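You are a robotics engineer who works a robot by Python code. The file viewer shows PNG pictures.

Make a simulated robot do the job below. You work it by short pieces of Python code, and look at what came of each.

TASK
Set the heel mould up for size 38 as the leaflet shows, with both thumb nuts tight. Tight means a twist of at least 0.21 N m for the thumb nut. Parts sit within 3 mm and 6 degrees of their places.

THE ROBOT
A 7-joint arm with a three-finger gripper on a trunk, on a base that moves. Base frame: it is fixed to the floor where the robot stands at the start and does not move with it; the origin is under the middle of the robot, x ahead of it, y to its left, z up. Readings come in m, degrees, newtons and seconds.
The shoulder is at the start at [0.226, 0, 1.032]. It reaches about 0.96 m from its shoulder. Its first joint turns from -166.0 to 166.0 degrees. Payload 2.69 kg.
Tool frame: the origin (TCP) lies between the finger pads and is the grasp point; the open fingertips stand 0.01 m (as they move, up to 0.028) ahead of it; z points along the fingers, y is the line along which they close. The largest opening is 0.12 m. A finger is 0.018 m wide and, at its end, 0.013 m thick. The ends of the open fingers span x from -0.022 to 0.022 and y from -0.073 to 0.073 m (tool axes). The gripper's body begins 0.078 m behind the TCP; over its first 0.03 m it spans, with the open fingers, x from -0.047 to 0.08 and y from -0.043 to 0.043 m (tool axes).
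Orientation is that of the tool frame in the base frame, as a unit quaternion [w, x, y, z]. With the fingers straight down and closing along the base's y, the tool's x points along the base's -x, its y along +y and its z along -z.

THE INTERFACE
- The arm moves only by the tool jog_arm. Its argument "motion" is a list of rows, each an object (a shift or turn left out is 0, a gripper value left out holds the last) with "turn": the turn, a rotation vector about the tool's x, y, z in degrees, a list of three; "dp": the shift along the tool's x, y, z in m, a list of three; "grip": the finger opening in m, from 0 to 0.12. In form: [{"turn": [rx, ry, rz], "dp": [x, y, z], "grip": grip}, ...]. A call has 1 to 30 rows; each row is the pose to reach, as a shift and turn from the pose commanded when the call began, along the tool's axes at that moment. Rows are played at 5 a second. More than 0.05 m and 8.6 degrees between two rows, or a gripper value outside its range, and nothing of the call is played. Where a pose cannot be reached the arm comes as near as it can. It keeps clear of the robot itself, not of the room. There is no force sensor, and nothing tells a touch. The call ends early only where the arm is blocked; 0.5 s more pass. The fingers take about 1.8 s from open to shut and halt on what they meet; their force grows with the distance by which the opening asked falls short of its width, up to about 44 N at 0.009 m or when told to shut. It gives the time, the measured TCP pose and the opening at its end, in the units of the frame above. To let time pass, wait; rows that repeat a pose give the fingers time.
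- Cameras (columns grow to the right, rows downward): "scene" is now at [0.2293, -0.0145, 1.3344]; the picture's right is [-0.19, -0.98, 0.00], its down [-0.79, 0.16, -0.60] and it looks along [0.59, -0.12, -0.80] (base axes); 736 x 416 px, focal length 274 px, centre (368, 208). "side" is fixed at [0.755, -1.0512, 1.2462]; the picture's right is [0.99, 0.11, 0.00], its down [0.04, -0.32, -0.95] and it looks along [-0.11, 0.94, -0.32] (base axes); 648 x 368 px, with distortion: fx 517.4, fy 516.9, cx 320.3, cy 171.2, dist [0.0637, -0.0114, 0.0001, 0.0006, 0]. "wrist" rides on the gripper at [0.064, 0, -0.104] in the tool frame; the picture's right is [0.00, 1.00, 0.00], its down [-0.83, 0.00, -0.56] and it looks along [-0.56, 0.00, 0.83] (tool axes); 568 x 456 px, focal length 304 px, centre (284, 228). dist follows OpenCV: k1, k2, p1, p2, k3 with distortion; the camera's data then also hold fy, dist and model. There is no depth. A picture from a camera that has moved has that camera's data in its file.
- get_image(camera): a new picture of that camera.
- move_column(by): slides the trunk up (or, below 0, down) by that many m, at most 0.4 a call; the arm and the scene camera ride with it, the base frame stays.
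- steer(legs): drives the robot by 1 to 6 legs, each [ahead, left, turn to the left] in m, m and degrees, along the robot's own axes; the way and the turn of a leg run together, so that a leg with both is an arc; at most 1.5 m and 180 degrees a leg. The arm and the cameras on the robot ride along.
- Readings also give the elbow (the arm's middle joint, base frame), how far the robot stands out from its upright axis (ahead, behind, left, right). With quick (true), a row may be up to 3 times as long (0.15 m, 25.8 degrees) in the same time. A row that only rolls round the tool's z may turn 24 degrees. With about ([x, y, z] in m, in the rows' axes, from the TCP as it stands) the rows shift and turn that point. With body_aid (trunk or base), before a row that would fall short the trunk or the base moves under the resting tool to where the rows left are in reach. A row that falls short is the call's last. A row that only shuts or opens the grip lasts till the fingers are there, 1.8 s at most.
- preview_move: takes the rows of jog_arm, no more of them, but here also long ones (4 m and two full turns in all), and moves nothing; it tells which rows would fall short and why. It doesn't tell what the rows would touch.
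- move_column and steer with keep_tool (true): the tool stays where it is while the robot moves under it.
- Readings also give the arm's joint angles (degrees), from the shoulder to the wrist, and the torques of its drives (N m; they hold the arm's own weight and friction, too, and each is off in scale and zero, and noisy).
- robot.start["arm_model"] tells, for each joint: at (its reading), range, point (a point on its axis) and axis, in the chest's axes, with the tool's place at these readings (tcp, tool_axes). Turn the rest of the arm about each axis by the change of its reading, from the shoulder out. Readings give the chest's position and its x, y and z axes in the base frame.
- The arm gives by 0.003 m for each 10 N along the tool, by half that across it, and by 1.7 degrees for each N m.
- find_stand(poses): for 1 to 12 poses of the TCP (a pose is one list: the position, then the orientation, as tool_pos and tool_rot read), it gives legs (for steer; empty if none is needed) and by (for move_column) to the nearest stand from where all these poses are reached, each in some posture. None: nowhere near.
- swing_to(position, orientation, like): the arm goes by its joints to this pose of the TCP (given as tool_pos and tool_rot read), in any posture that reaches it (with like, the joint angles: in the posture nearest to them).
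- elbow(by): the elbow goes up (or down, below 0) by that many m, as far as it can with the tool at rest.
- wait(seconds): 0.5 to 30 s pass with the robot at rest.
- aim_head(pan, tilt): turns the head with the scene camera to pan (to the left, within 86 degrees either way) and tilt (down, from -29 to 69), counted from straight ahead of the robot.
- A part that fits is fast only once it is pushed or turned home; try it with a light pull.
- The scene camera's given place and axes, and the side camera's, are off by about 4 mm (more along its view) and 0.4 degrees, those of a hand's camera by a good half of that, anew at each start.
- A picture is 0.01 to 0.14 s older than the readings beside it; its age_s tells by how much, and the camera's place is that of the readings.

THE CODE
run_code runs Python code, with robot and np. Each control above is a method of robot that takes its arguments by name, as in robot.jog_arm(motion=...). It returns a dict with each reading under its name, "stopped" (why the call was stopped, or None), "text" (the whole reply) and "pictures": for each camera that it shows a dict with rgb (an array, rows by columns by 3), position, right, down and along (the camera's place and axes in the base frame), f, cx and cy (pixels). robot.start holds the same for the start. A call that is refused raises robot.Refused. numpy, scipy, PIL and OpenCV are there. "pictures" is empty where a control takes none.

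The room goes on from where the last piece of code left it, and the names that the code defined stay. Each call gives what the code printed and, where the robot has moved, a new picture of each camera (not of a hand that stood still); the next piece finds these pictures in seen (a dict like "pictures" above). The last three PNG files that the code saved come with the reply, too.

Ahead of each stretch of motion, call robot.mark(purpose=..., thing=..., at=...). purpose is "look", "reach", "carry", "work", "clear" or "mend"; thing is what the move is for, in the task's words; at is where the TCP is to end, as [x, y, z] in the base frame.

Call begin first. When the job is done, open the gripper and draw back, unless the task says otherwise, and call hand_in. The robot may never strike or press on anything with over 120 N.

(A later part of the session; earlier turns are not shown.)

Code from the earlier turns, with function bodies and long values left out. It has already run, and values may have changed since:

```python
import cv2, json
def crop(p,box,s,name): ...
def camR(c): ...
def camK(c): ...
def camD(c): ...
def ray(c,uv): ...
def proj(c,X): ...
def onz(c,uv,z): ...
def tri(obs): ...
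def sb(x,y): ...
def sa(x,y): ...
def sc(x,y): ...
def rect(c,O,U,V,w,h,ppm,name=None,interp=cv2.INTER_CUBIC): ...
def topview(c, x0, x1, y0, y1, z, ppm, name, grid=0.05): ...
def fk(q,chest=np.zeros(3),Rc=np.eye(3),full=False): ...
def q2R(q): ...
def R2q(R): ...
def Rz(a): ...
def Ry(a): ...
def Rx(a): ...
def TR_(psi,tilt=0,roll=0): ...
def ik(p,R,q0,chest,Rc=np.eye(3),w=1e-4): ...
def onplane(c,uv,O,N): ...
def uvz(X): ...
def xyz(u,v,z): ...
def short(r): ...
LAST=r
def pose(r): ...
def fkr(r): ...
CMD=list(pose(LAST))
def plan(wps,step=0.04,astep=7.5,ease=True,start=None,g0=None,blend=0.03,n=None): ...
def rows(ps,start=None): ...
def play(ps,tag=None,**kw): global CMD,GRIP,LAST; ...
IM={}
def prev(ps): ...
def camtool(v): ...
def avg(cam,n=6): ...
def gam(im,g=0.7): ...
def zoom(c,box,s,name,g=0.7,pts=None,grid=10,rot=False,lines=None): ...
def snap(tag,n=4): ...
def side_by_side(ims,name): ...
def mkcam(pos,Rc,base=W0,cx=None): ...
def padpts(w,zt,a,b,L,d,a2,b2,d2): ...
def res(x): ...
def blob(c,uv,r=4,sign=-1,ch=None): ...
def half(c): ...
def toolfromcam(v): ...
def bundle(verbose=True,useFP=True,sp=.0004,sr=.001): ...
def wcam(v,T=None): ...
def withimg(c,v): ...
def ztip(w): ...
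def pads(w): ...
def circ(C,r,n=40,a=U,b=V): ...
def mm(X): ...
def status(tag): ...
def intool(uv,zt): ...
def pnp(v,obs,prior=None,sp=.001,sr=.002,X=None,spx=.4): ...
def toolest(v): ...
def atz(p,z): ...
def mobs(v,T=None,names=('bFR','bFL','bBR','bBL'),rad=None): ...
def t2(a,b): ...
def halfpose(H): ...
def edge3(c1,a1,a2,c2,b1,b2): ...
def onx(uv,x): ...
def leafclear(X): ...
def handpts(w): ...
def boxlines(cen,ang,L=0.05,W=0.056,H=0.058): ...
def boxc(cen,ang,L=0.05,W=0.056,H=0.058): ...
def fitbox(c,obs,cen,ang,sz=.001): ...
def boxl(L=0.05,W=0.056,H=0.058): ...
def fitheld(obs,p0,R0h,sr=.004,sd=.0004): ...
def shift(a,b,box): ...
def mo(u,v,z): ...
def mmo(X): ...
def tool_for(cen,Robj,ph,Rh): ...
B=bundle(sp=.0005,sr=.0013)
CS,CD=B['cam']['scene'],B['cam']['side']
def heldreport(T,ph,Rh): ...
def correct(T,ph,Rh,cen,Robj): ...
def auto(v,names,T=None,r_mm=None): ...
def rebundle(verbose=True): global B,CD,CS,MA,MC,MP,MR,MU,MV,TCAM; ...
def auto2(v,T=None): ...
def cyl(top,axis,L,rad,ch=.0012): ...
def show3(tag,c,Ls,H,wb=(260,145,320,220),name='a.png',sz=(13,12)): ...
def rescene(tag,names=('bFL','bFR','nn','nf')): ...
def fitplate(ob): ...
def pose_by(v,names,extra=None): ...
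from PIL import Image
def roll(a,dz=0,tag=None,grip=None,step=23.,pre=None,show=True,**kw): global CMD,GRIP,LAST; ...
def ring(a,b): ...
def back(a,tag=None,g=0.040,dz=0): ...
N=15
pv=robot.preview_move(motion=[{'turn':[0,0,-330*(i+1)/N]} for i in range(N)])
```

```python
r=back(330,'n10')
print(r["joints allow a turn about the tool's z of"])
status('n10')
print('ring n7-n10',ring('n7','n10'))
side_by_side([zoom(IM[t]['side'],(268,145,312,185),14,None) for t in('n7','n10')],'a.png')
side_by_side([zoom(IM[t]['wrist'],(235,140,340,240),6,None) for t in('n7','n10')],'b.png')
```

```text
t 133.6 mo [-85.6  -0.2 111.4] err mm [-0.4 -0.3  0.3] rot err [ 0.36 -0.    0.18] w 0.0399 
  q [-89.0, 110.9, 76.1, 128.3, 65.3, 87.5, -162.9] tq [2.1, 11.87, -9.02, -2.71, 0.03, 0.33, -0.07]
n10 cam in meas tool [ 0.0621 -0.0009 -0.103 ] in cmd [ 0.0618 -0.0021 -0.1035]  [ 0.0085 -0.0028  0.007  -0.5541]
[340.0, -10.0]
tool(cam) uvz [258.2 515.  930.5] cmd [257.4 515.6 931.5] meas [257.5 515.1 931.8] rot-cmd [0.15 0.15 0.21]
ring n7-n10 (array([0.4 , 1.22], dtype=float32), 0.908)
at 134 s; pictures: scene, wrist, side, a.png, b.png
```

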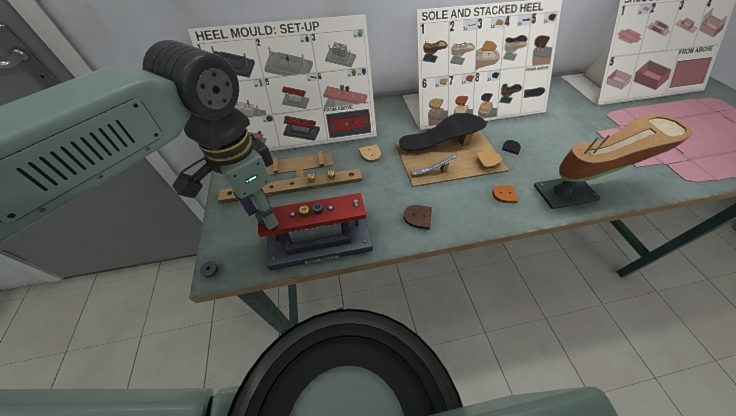

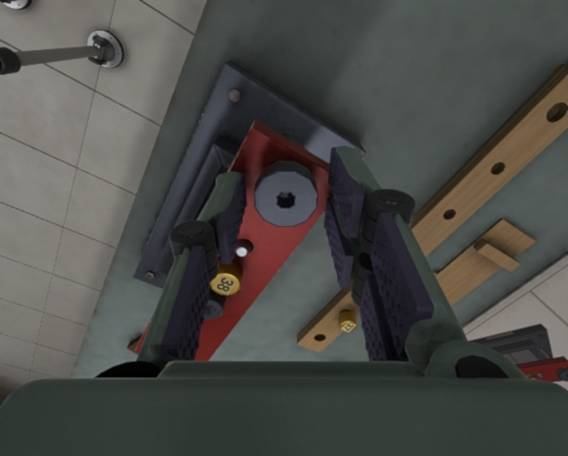

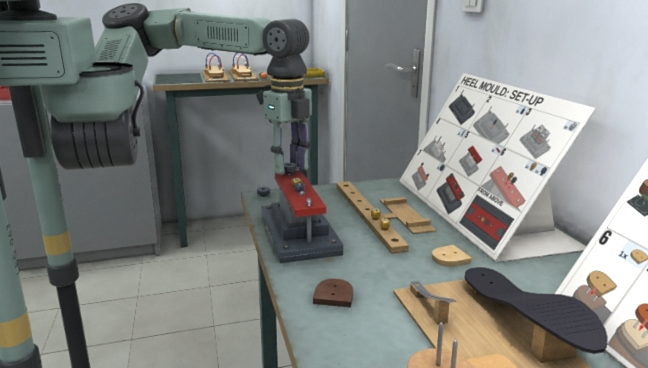

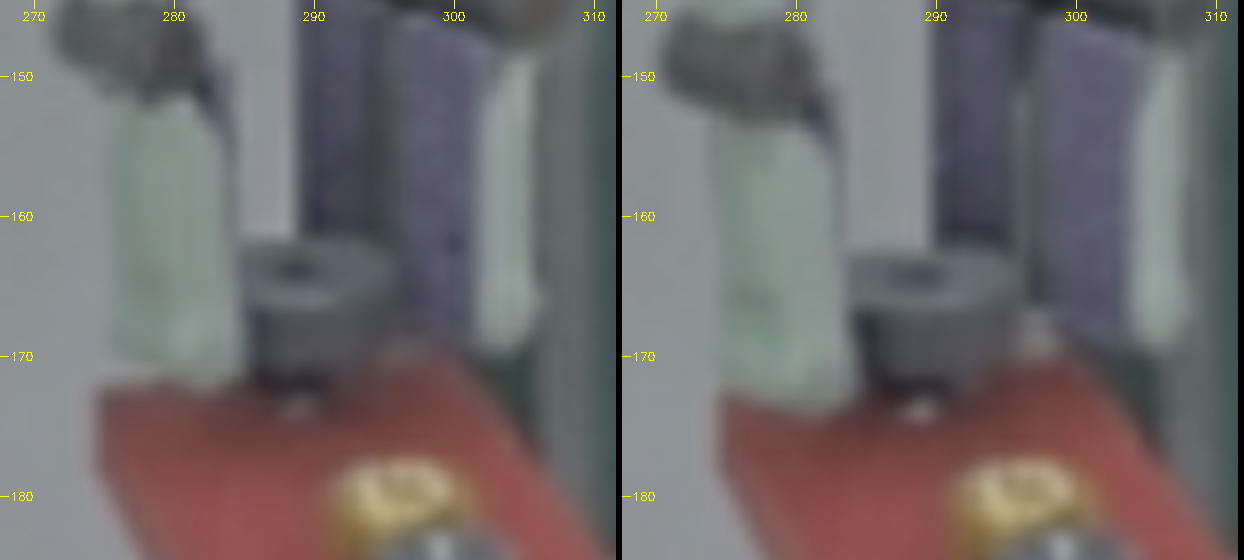

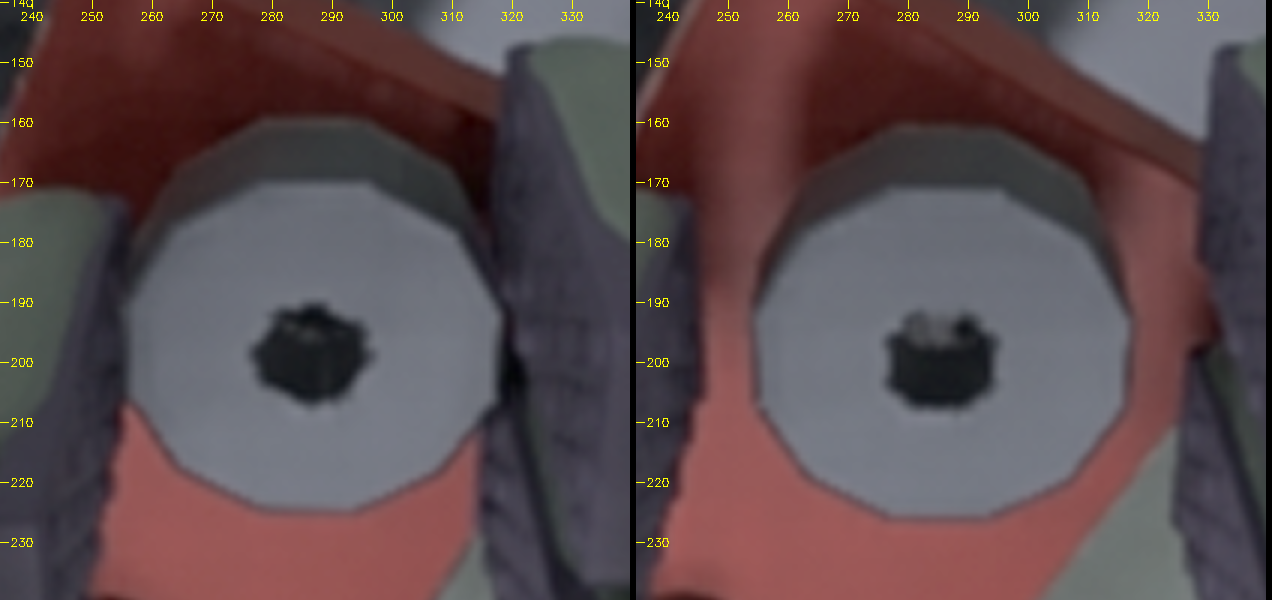

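```python
def fwd(a,tag=None,g=0.0262,pitch=0.00125):
    return roll(a,dz=pitch*a/360,tag=tag,grip=g,pre=[{'grip':g}])
try:
    r=fwd(330,'n11')
except robot.Refused as e:
    print('refused',e)
```

```text
t 137.6 mo [-85.1  -0.2 109.8] err mm [-0.2 -0.7 -0.2] rot err [-0.11  0.01 -0.16] w 0.0299 
  q [-84.6, 96.7, 69.9, 128.1, 71.9, 101.3, 162.2] tq [2.0, 12.54, -8.76, -0.96, 0.1, 0.58, -0.13]
n11 cam in meas tool [ 0.063   0.0007 -0.1053] in cmd [ 0.0631  0.0004 -0.1051]  [ 0.0018  0.0031 -0.0016 -0.5568]
at 138 s; pictures: scene, wrist, side
```

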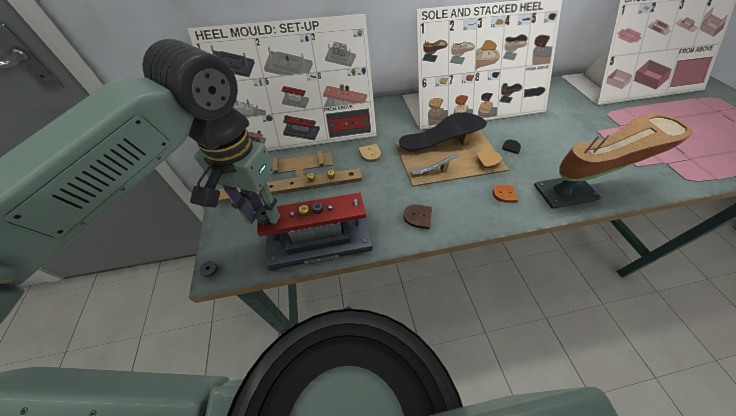

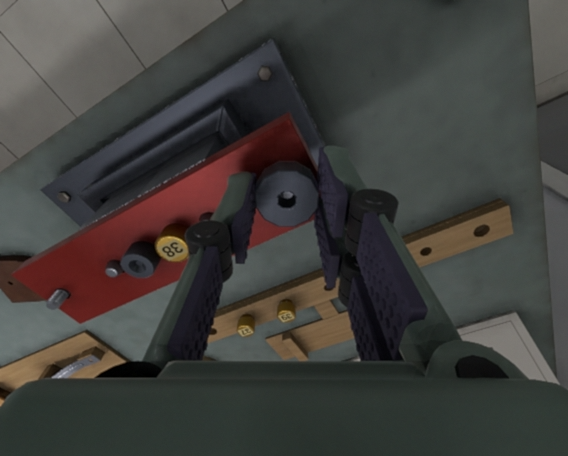

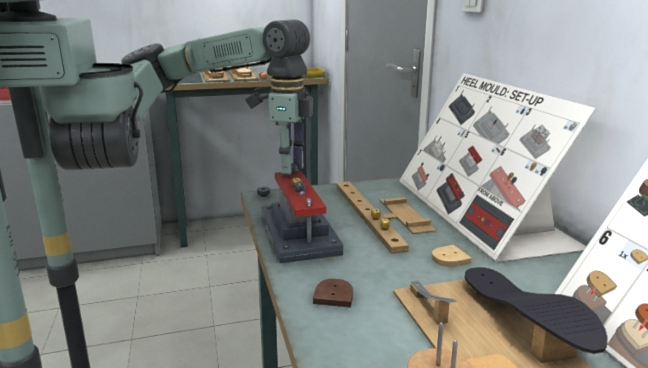

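```python
r=back(330,'n12')
print('ring n10-n12',ring('n10','n12'))
print('nut wrist n10-n12',shift(IM['n10']['wrist'],IM['n12']['wrist'],(258,165,315,228)))
print('nut side n10-n12',shift(IM['n10']['side'],IM['n12']['side'],(285,158,296,169)))
def nutlines(S,top):
    L=[]
    for z,rr in((top,.015),(top-.0107,.015),(top-.0157,.009),(.0728,.004),(.0728,.009)):
        c=mo(S[0],S[1],z);L.append(np.array([c+rr*np.array([np.cos(a),np.sin(a),0]) for a in np.linspace(0,2*np.pi,37)]))
    return L
L=nutlines((-.0858,.0002),.0923)
side_by_side([zoom(IM['n10']['side'],(275,155,303,182),16,None),zoom(IM['n12']['side'],(275,155,303,182),16,None),zoom(IM['n12']['side'],(275,155,303,182),16,None,lines=[proj(CD,l) for l in L])],'a.png')
side_by_side([zoom(IM[t]['wrist'],(235,140,340,240),6,None) for t in('n10','n12')],'b.png')
```

```text
t 141.6 mo [-85.1  -0.5 108.9] err mm [-0.5 -0.8 -1.1] rot err [ 0.22 -0.07  0.54] w 0.0397 
  q [-89.2, 111.7, 76.8, 128.4, 65.3, 86.4, -162.8] tq [1.47, 11.35, -9.59, -2.56, -0.07, 0.34, -0.04]
n12 cam in meas tool [ 0.0639  0.0007 -0.105 ] in cmd [ 0.0637 -0.0013 -0.104 ]  [ 0.0128 -0.0013  0.0082 -0.555 ]
ring n10-n12 (array([-0.06,  0.87], dtype=float32), 0.991)
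nut wrist n10-n12 (array([-0.3 ,  0.88], dtype=float32), 0.951)
nut side n10-n12 (array([-0.02,  0.47], dtype=float32), 0.961)
at 142 s; pictures: scene, wrist, side, a.png, b.png
```

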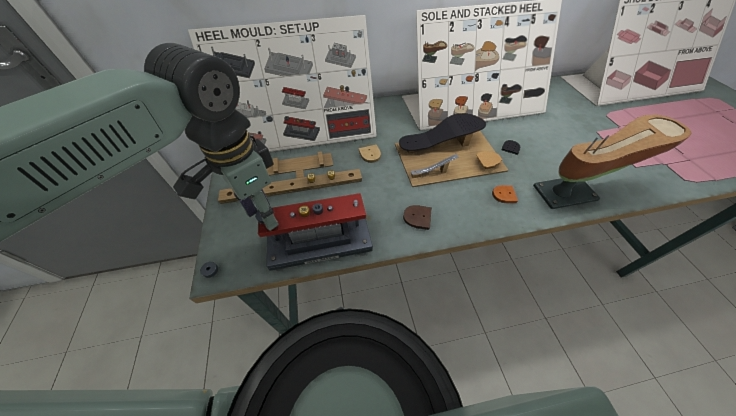

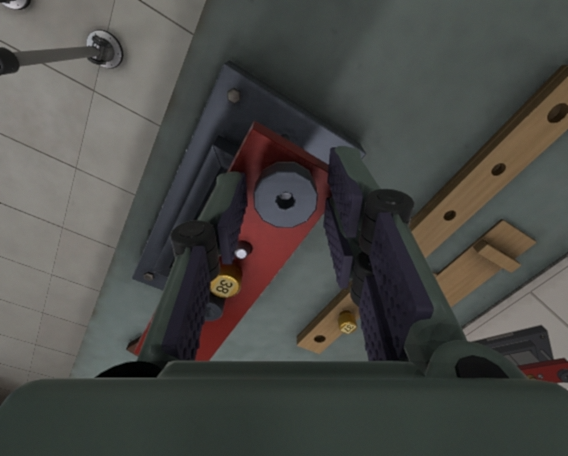

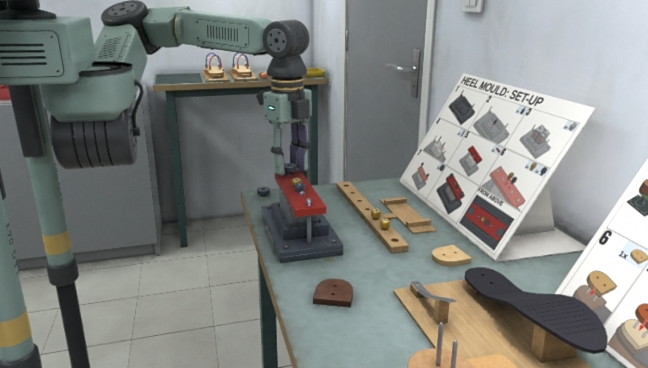

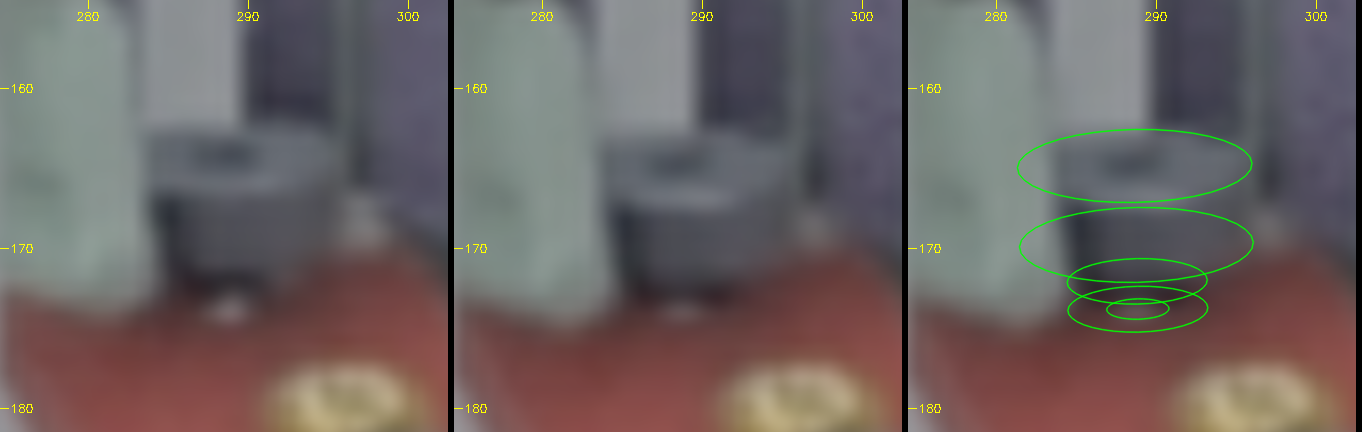

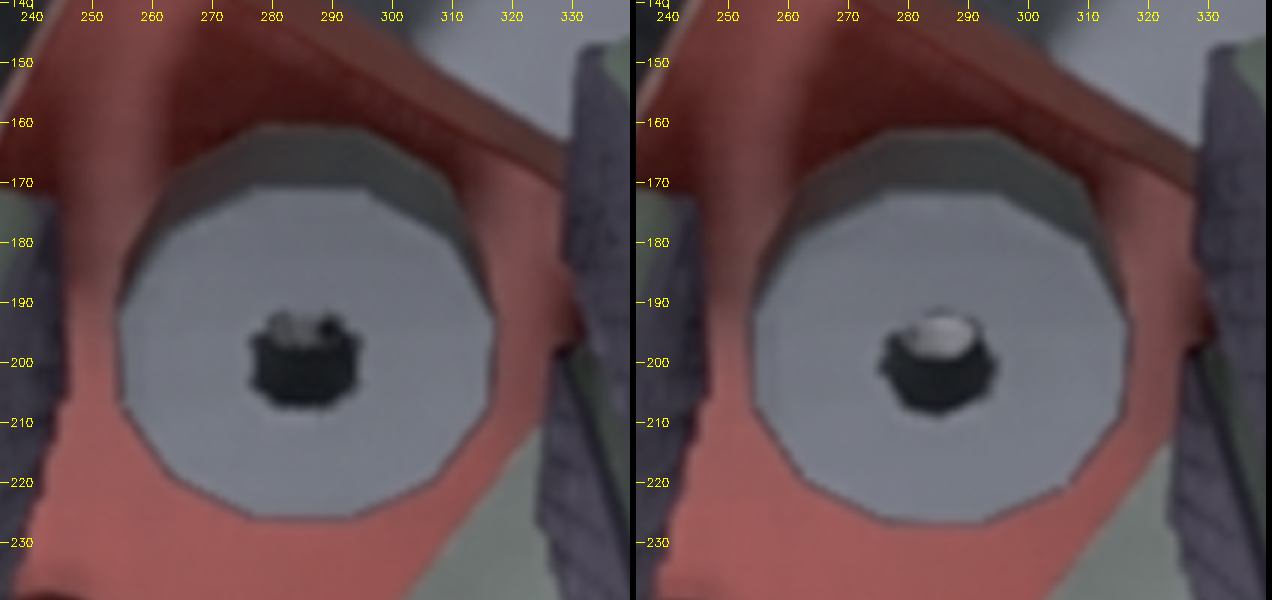

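```python
for i in range(2):
    r=fwd(330,f'n13{i}')
    if r['stopped'] or r['joint torques'][6]>0.12: print('resistance');break
    r=back(330,f'n14{i}')
t=f'n14{i}'
if t in IM:
    print('nut side',shift(IM['n12']['side'],IM[t]['side'],(285,158,296,169)))
    L=nutlines((-.0858,.0002),.0900)
    side_by_side([zoom(IM['n140']['side'],(275,155,303,182),16,None),zoom(IM[t]['side'],(275,155,303,182),16,None),zoom(IM[t]['side'],(275,155,303,182),16,None,lines=[proj(CD,l) for l in L])],'a.png')
    side_by_side([zoom(IM[k]['wrist'],(235,140,340,240),6,None) for k in('n12',t)],'b.png')
```

```text
t 145.9 mo [-86.3  -1.1 107.9] err mm [-1.5  0.1 -0.9] rot err [-0.01 -0.11 -0.05] w 0.0299 
  q [-85.0, 97.0, 70.9, 128.6, 72.4, 100.1, 162.3] tq [2.35, 12.87, -9.64, -2.1, 0.16, 0.46, -0.07]
n130 cam in meas tool [ 0.0625 -0.0001 -0.1044] in cmd [ 0.0642 -0.0001 -0.1034]  [ 0.0029  0.0008  0.001  -0.5586]
t 149.9 mo [-85.8  -1.  108.1] err mm [-1.2 -0.4 -0.7] rot err [0.15 0.07 0.03] w 0.0403 
  q [-89.4, 113.2, 77.5, 128.4, 64.4, 85.1, -161.9] tq [1.24, 12.08, -9.19, -2.89, -0.06, 0.26, -0.09]
n140 cam in meas tool [ 0.0617 -0.0001 -0.1048] in cmd [ 0.0621 -0.0013 -0.1043]  [ 0.0041  0.0002  0.0021 -0.5521]
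t 153.9 mo [-85.8  -0.3 107.6] err mm [-0.5 -0.1 -0.1] rot err [-0.01 -0.11 -0.05] w 0.0297 
  q [-84.2, 94.7, 70.0, 128.6, 73.5, 102.3, 161.6] tq [2.3, 13.24, -9.52, -1.67, 0.06, 0.42, -0.08]
n131 cam in meas tool [ 0.0639 -0.0003 -0.1028] in cmd [ 0.0646 -0.0004 -0.1026]  [ 0.0017  0.0027 -0.0013 -0.5567]
t 157.9 mo [-85.5   0.4 108.5] err mm [ 0.2 -0.1  0.8] rot err [ 0.11 -0.04  0.29] w 0.0395 
  q [-89.2, 111.5, 77.2, 128.6, 65.5, 86.0, -162.7] tq [1.75, 12.26, -9.02, -2.7, -0.06, 0.27, -0.06]
n141 cam in meas tool [ 0.0642 -0.0001 -0.1025] in cmd [ 0.0639 -0.0005 -0.1033]  [ 0.0082 -0.0014  0.0057 -0.5565]
nut side (array([0.22, 1.04], dtype=float32), 0.985)
at 158 s; pictures: scene, wrist, side, a.png, b.png
```

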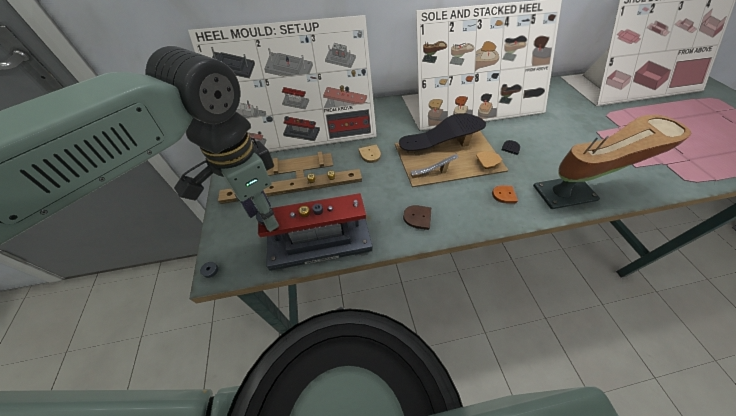

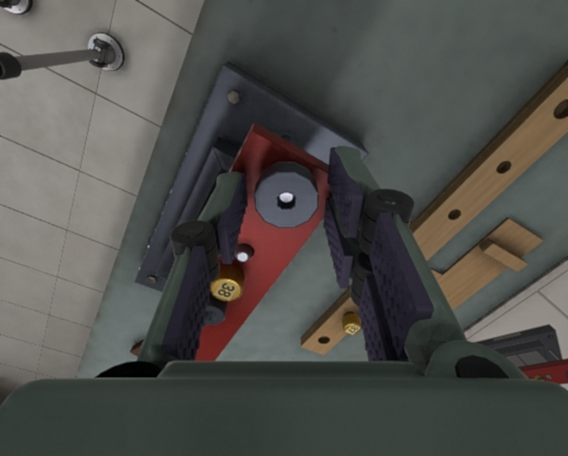

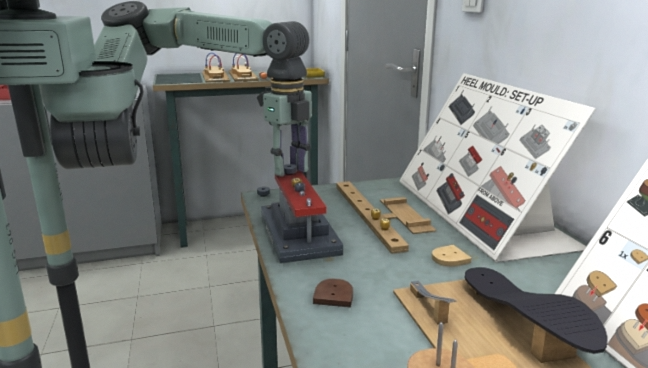

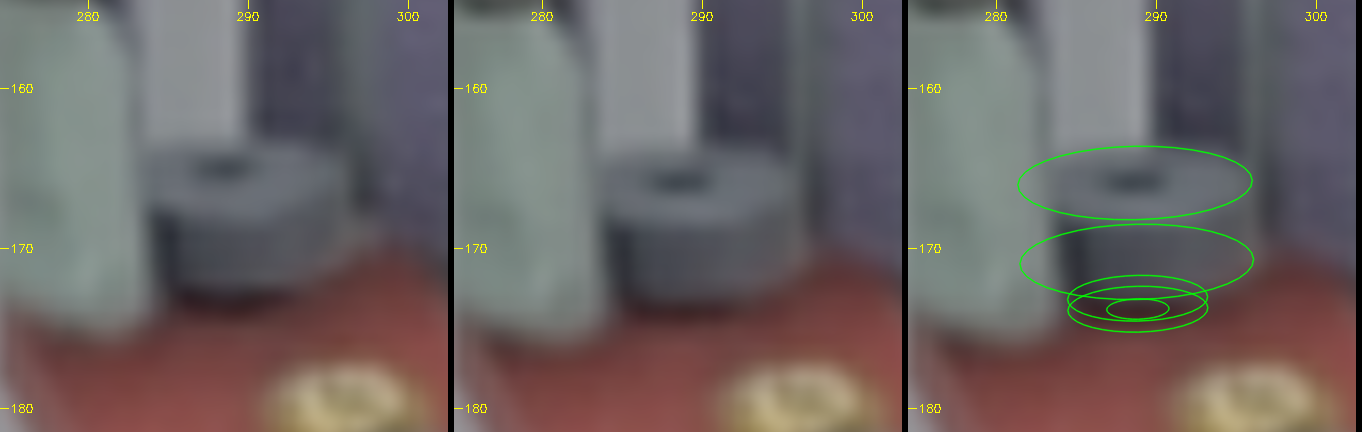

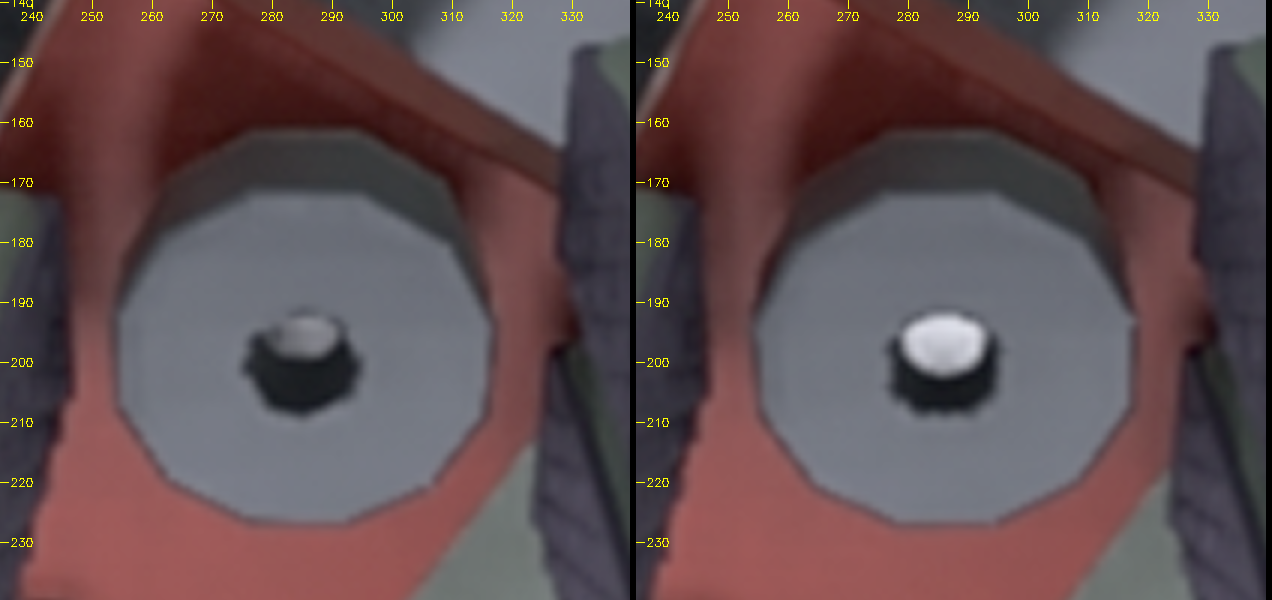

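```python
def plate_r(t,ref='n5'): return shift(IM[ref]['side'],IM[t]['side'],(292,192,330,220))
print('plate',plate_r('n141'))
def seated(r): return bool(r['stopped']) or r['joint torques'][6]>0.06
r=fwd(210,'n15');print('plate',plate_r('n15'))
if not seated(r) and abs(plate_r('n15')[0][1])<.15:
    r=roll(120,dz=.00125/3,tag='n16');print('plate',plate_r('n16'))
t='n16' if 'n16' in IM else 'n15'
side_by_side([zoom(IM[k]['wrist'],(235,140,340,240),6,None) for k in('n131',t)],'b.png')
```

```text
plate (array([0.01, 0.04], dtype=float32), 0.999)
t 161.2 mo [-86.4  -1.1 105.9] err mm [-1.5  0.2 -1. ] rot err [0.06 0.09 0.12] w 0.03 
  q [-85.9, 99.6, 72.1, 128.5, 71.2, 97.7, 43.1] tq [1.17, 14.32, -11.88, -2.48, 0.1, 0.2, -0.15]
n15 cam in meas tool [ 0.0638 -0.0015 -0.1036] in cmd [ 0.0632 -0.0004 -0.1025]  [ 0.0029 -0.0003  0.0018 -0.5558]
plate (array([ 0.04, -0.4 ], dtype=float32), 0.909)
at 161 s; pictures: scene, wrist, side, b.png
```

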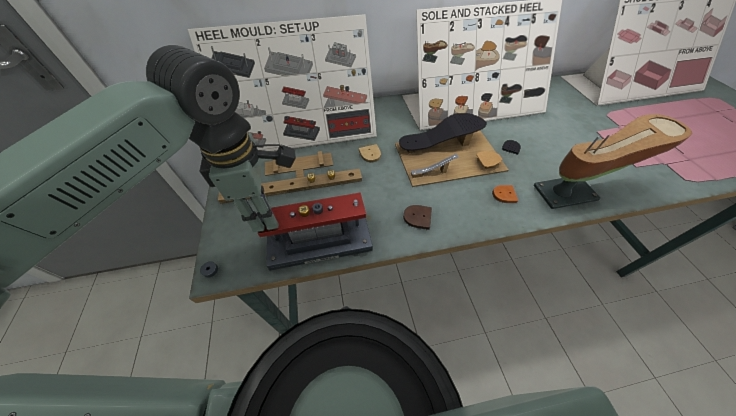

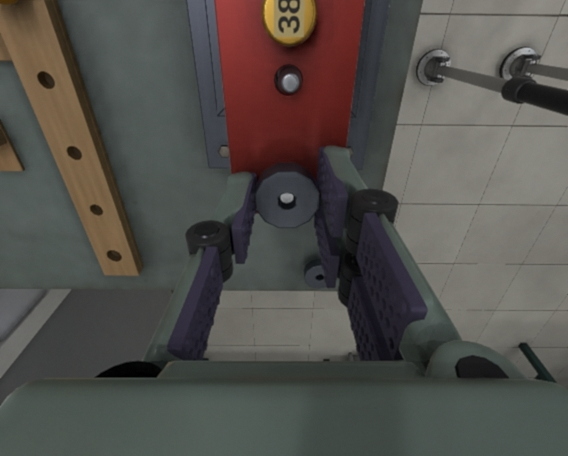

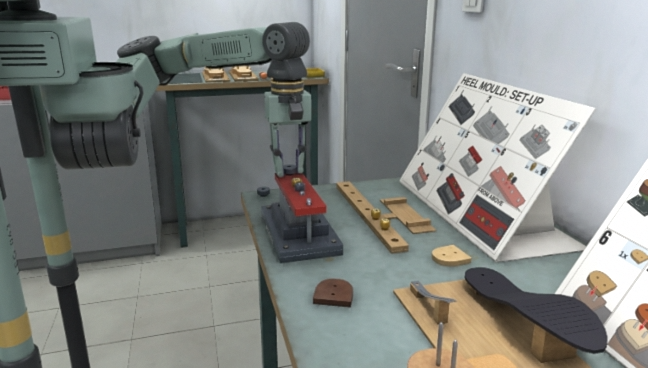

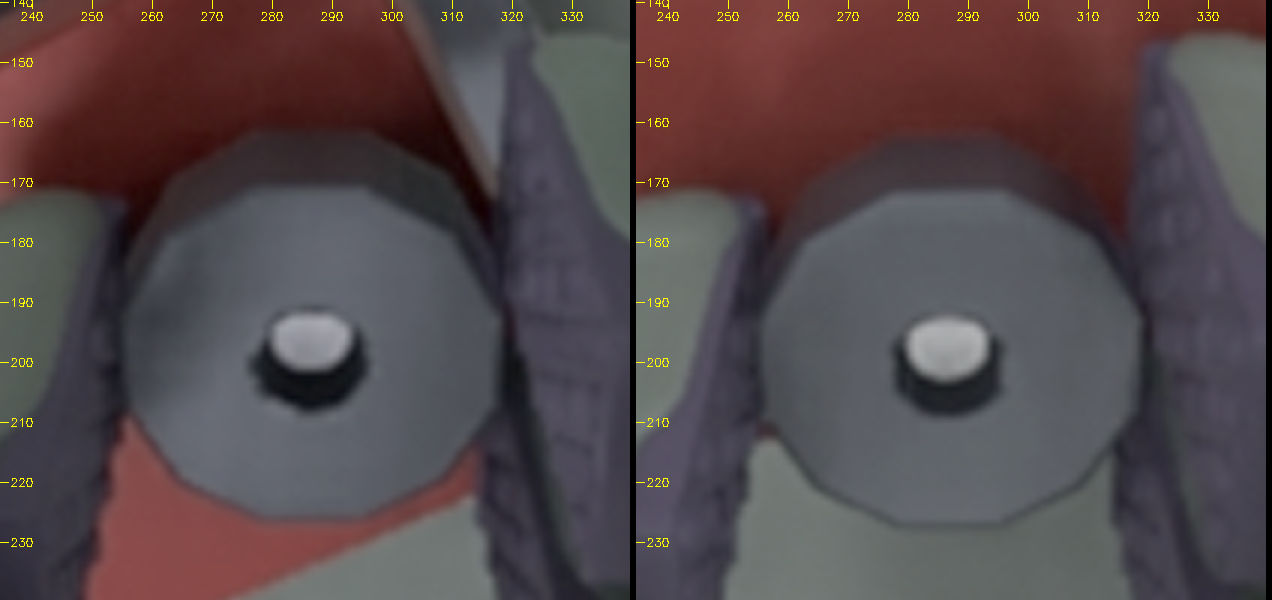

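```python
side_by_side([zoom(IM[t]['side'],(270,160,335,225),10,None) for t in('n141','n15')],'a.png')
side_by_side([zoom(IM[t]['scene'],(250,180,380,270),5,None) for t in('n141','n15')],'b.png')
for t in ('n12','n130','n131','n141','n15'):
    print(t,plate_r(t),shift(IM['n5']['side'],IM[t]['side'],(296,205,326,220)),shift(IM['n5']['side'],IM[t]['side'],(270,230,345,265)),shift(IM['n5']['scene'],IM[t]['scene'],(335,188,375,228)))
d=np.clip(128+3*(IM['n15']['side']['rgb'].astype(float)-IM['n141']['side']['rgb']),0,255).astype(np.uint8)
Image.fromarray(d[150:270,250:360]).resize((880,960),Image.BICUBIC).save('c.png')
```

```text
n12 (array([0.01, 0.02], dtype=float32), 0.999) (array([ 0.  , -0.01], dtype=float32), 0.998) (array([0., 0.], dtype=float32), 1.0) (array([0.01, 0.42], dtype=float32), 0.977)
n130 (array([0.02, 0.03], dtype=float32), 0.999) (array([0.  , 0.02], dtype=float32), 0.996) (array([-0.03, -0.01], dtype=float32), 0.999) (array([0.05, 0.86], dtype=float32), 0.994)
n131 (array([0.  , 0.02], dtype=float32), 0.998) (array([ 0.02, -0.02], dtype=float32), 0.997) (array([-0.03, -0.  ], dtype=float32), 0.999) (array([0.05, 0.91], dtype=float32), 0.995)
n141 (array([0.01, 0.04], dtype=float32), 0.999) (array([0.02, 0.01], dtype=float32), 0.998) (array([ 0.01, -0.01], dtype=float32), 1.0) (array([-0.03,  0.5 ], dtype=float32), 0.972)
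n15 (array([ 0.04, -0.4 ], dtype=float32), 0.909) (array([ 0.  , -0.58], dtype=float32), 0.968) (array([-0.01, -0.02], dtype=float32), 0.999) (array([-0.09, -0.17], dtype=float32), 0.989)
at 161 s; pictures: a.png, b.png, c.png
```

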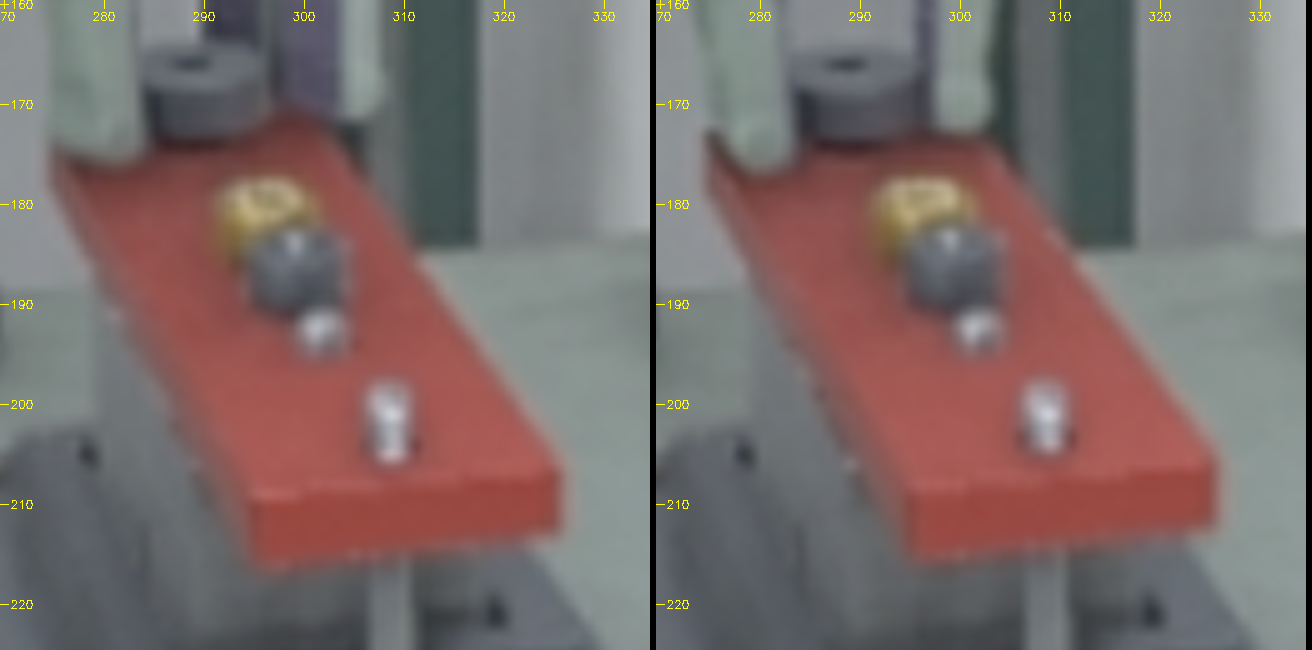

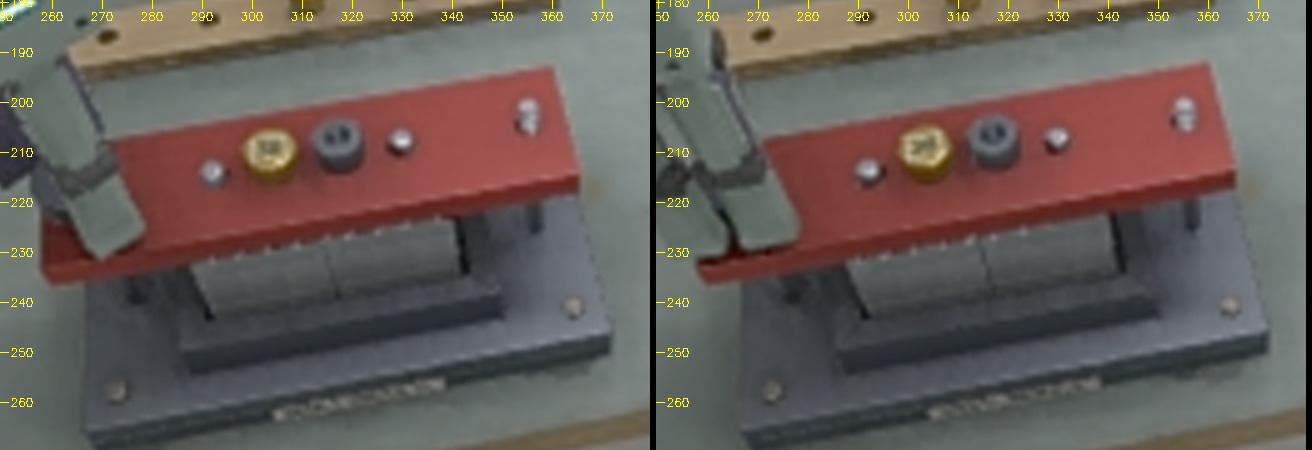

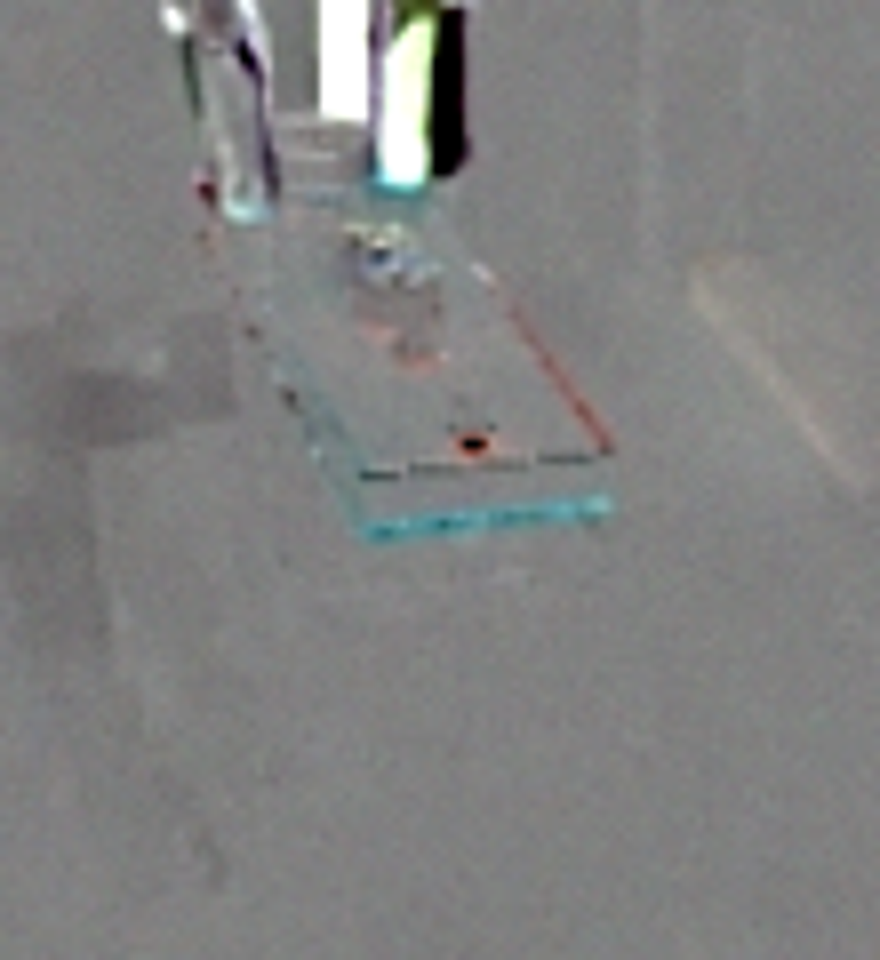

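```python
def plate_r(t,ref='n5'): return shift(IM[ref]['side'],IM[t]['side'],(296,205,326,220))
r=roll(-60,dz=-.0002,tag='n16');print('plate',plate_r('n16'))
def dpic(a,b,name):
    d=np.clip(128+3*(IM[b]['side']['rgb'].astype(float)-IM[a]['side']['rgb']),0,255).astype(np.uint8)
    Image.fromarray(d[150:240,250:360]).resize((880,720),Image.BICUBIC).save(name)
dpic('n141','n16','c.png')
```

```text
t 162.9 mo [-86.4  -1.2 106.1] err mm [-1.6  0.1 -1. ] rot err [-0.23  0.02 -0.05] w 0.03 
  q [-88.4, 108.1, 75.7, 128.4, 66.9, 89.4, -13.6] tq [1.65, 14.05, -12.66, -4.09, 0.0, 0.24, -0.04]
n16 cam in meas tool [ 0.0647 -0.0003 -0.1036] in cmd [ 0.063  -0.0005 -0.1026]  [ 0.005  -0.0048  0.0067 -0.5564]
plate (array([-0.09, -0.06], dtype=float32), 0.973)
at 163 s; pictures: scene, wrist, side, c.png
```

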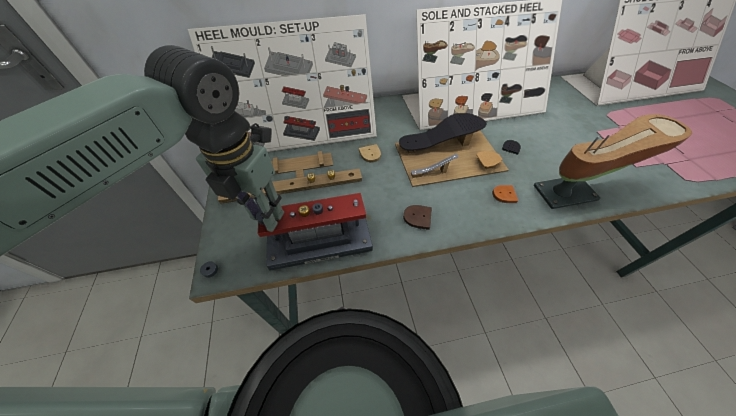

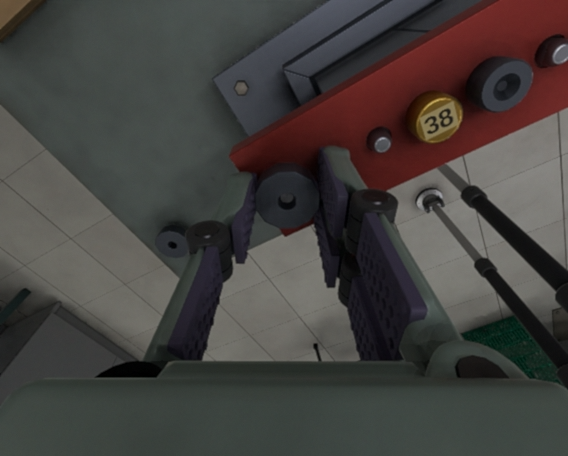

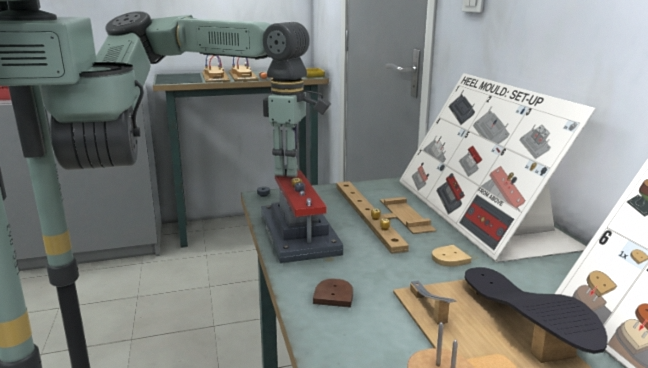

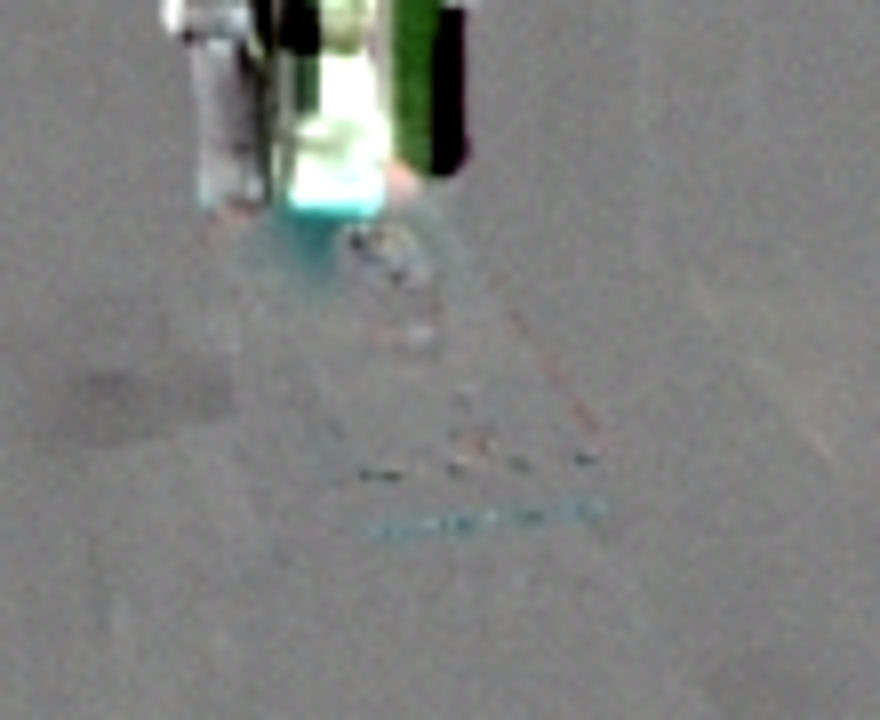

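```python
def rect(tag,cu,cv_,z,half=.02,res=400,g=.6,T=None):
    v=IM[tag]['wrist'];c=wcam(v,T or toolest(v))
    a=np.linspace(-half,half,res);U,V=np.meshgrid(cu+a,cv_-a)
    o=mo(0,0,z);P=o+U.reshape(-1,1)*(mo(1,0,z)-o)+V.reshape(-1,1)*(mo(0,1,z)-o)
    uv=proj(c,P).astype(np.float32).reshape(res,res,2)
    return cv2.remap(gam(v['rgb'],g),uv[...,0],uv[...,1],cv2.INTER_CUBIC)
side_by_side([rect(t,-.005,0,.087,.025) for t in('n8','n15','n16')],'a.png')
NN=B['X']['nn'];print(mmo(NN))
good=[]
for t in IM:
    v=IM[t]['wrist'];c=wcam(v,toolest(v));d=(NN-c['position'])@c['along']
    if d>0:
        uv=proj(c,NN)[0]
        if 15<uv[0]<553 and 15<uv[1]<350: good.append((round(d,3),t,np.round(uv)))
good.sort(key=lambda x:x[0]);print(good[:10])
side_by_side([rect(t,-.2236,-.0351,-.0066,.024,330) for d,t,_ in good[:4]],'b.png')
```

```text
[-223.8  -35.2   -6.7]
[(np.float64(0.196), 'n2', array([193., 326.])), (np.float64(0.219), 'n1', array([203., 294.])), (np.float64(0.226), 'e1', array([549., 255.])), (np.float64(0.232), 'd2', array([541., 330.])), (np.float64(0.254), 'd1', array([519., 301.])), (np.float64(0.257), 'm1', array([552., 120.])), (np.float64(0.276), 'n16', array([171., 244.])), (np.float64(0.287), 'n8', array([187., 248.])), (np.float64(0.299), 'n15', array([319., 277.])), (np.float64(0.314), 'e4', array([319., 322.]))]
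at 163 s; pictures: a.png, b.png
```

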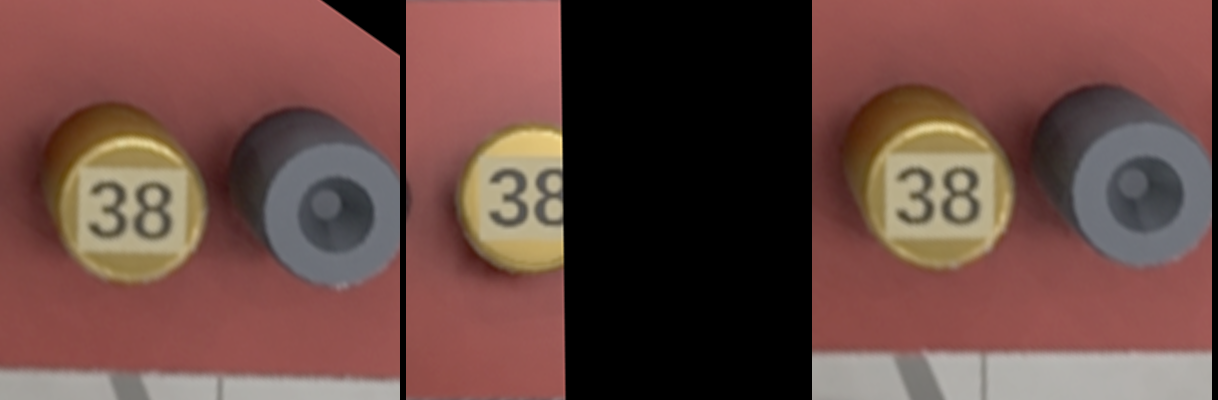

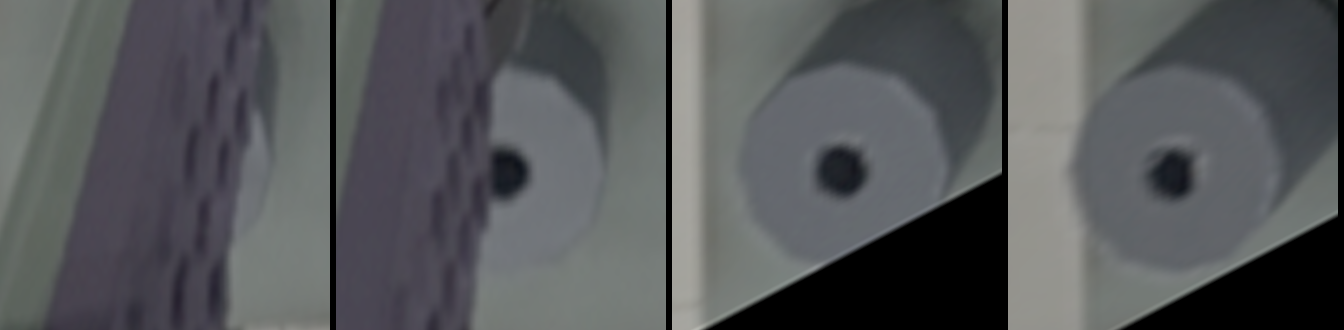

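```python
def vertex(tag,cu,cv_,z):
    im=rect(tag,cu,cv_,z,.024,480).astype(np.float32).mean(2);im=cv2.GaussianBlur(im,(0,0),2)
    ok=im>8
    def cost(d):
        s=0;n=0
        for k in range(12):
            a=np.radians(d[2]+15+30*k);nv=np.array([np.cos(a),-np.sin(a)]);tv=np.array([np.sin(a),np.cos(a)])
            for t in np.linspace(-34,34,7):
                q=np.array([239.5+d[0],239.5+d[1]])+nv*d[3]+tv*t
                from scipy.ndimage import map_coordinates as mc
                i,o=mc(im,[[q[1]-3*nv[1],q[1]+3*nv[1]],[q[0]-3*nv[0],q[0]+3*nv[0]]],order=1)
                if i>25 and o>25: s+=abs(i-o)
        return -s
    from scipy.optimize import minimize
    best=min((minimize(cost,[5,-5,a,149],method='Nelder-Mead',options=dict(initial_simplex=np.array([5,-5,a,149])+np.r_[[np.zeros(4)],np.eye(4)*4],maxfev=250)) for a in(-10,0,10)),key=lambda s:s.fun)
    return np.round(best.x,1),round(best.fun)
for t in('e1','d2','d1'): print(t,vertex(t,-.2236,-.0351,-.0066))
LEFT=dict(p=CMD[0].copy(),R=CMD[1].copy())
print(np.degrees(np.arctan2(-CMD[1][1,0],-CMD[1][0,0]))%360)
RN=TR_(244.3)
PRE=NN+[0,0,.0465]
ps=plan([(CMD[0]+[0,0,.03],CMD[1],.046),(mo(-.2236,-.0351,.118),TR_(228),.046),(PRE,RN,.046)],g0=.046,blend=.02,step=.035)
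for p,R,g in ps: print(mmo(p),round(np.degrees(np.arctan2(-R[1,0],-R[0,0]))%360,1))
prev(ps)
```

```text
e1 (array([  6.8,  -0.7,   7.2, 146.6]), -735)
d2 (array([  2.7,   4.8,  28.9, 148.2]), -788)
d1 (array([ 12.9,  -9.8,   0.5, 148.1]), -657)
171.89999999999995
[-86.1   0.2 124. ] 171.9
[-96.2  -2.4 135.7] 176.2
[-113.1   -6.8  133.3] 183.1
[-130.   -11.1  131. ] 189.9
[-147.   -15.5  128.6] 196.8
[-163.9  -19.8  126.3] 203.7
[-180.9  -24.2  123.9] 210.6
[-197.8  -28.5  121.6] 217.5
[-214.5  -32.8  118.8] 224.4
[-223.3  -35.   101.9] 231.2
[-223.7  -35.2   70.4] 237.9
[-223.8  -35.2   49.4] 242.3
[-223.8  -35.2   39.8] 244.3
13 every row is in reach
at 163 s; pictures: scene, wrist, side
```

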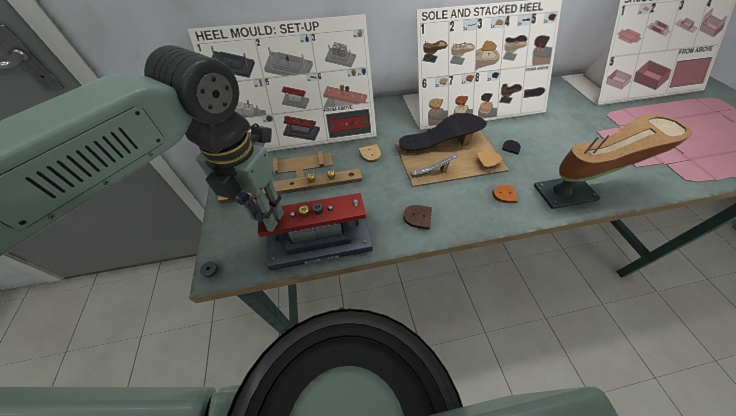

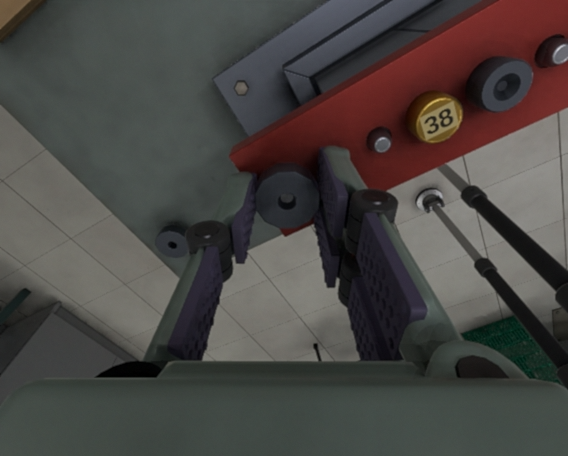

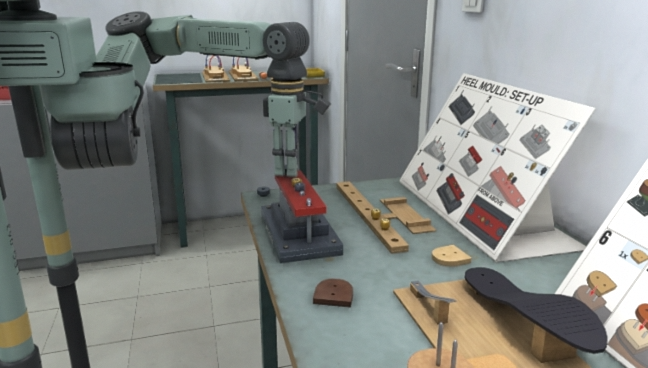

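```python
RN=TR_(246.5)
robot.mark(purpose='clear',thing='first thumb nut',at=[float(x) for x in CMD[0]+[0,0,.03]])
r=robot.jog_arm(motion=[{'grip':.046}]);GRIP=.046;LAST=r;print(r['width'])
robot.mark(purpose='reach',thing='second thumb nut',at=[float(x) for x in NN+[0,0,.0185]])
ps=plan([(CMD[0]+[0,0,.03],CMD[1],.046),(mo(-.2236,-.0351,.118),TR_(230),.046),(PRE,RN,.046)],g0=.046,blend=.02,step=.035)
r=play(ps,'q1')
print('plate',plate_r('q1'))
status('q1')
v=IM['q1']['wrist'];c=wcam(v,toolest(v));print(proj(c,NN))
zoom(v,(235,120,340,225),8,'a.png',pts=proj(c,NN))
print(vertex('q1',-.2236,-.0351,-.0066))
```

```text
0.0464
t 167.3 pos [0.4903 0.0596 0.8595] err mm [ 0.1  0.8 -0.7] rot err [-0.1  -0.06 -0.17] w 0.0464 
  q [-104.9, 106.6, 87.9, 124.6, 75.0, 82.2, -65.0] tq [1.16, 13.05, -10.26, -1.78, 0.03, 0.24, -0.06] chest z 1.0301
q1 cam in meas tool [ 0.0626 -0.     -0.1047] in cmd [ 0.0635 -0.0002 -0.1039]  [ 0.0033 -0.0043  0.0054 -0.5559]
plate (array([-0.08, -0.11], dtype=float32), 0.951)
tool(cam) uvz [119.3 480.3 859.8] cmd [119.6 479.  860.2] meas [118.9 479.4 859.5] rot-cmd [ 0.16 -0.25 -0.09]
[[285.6055 175.5643]]
(array([  1.1,   4.1,   0.6, 148.9]), -738)
at 167 s; pictures: scene, wrist, side, a.png
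```

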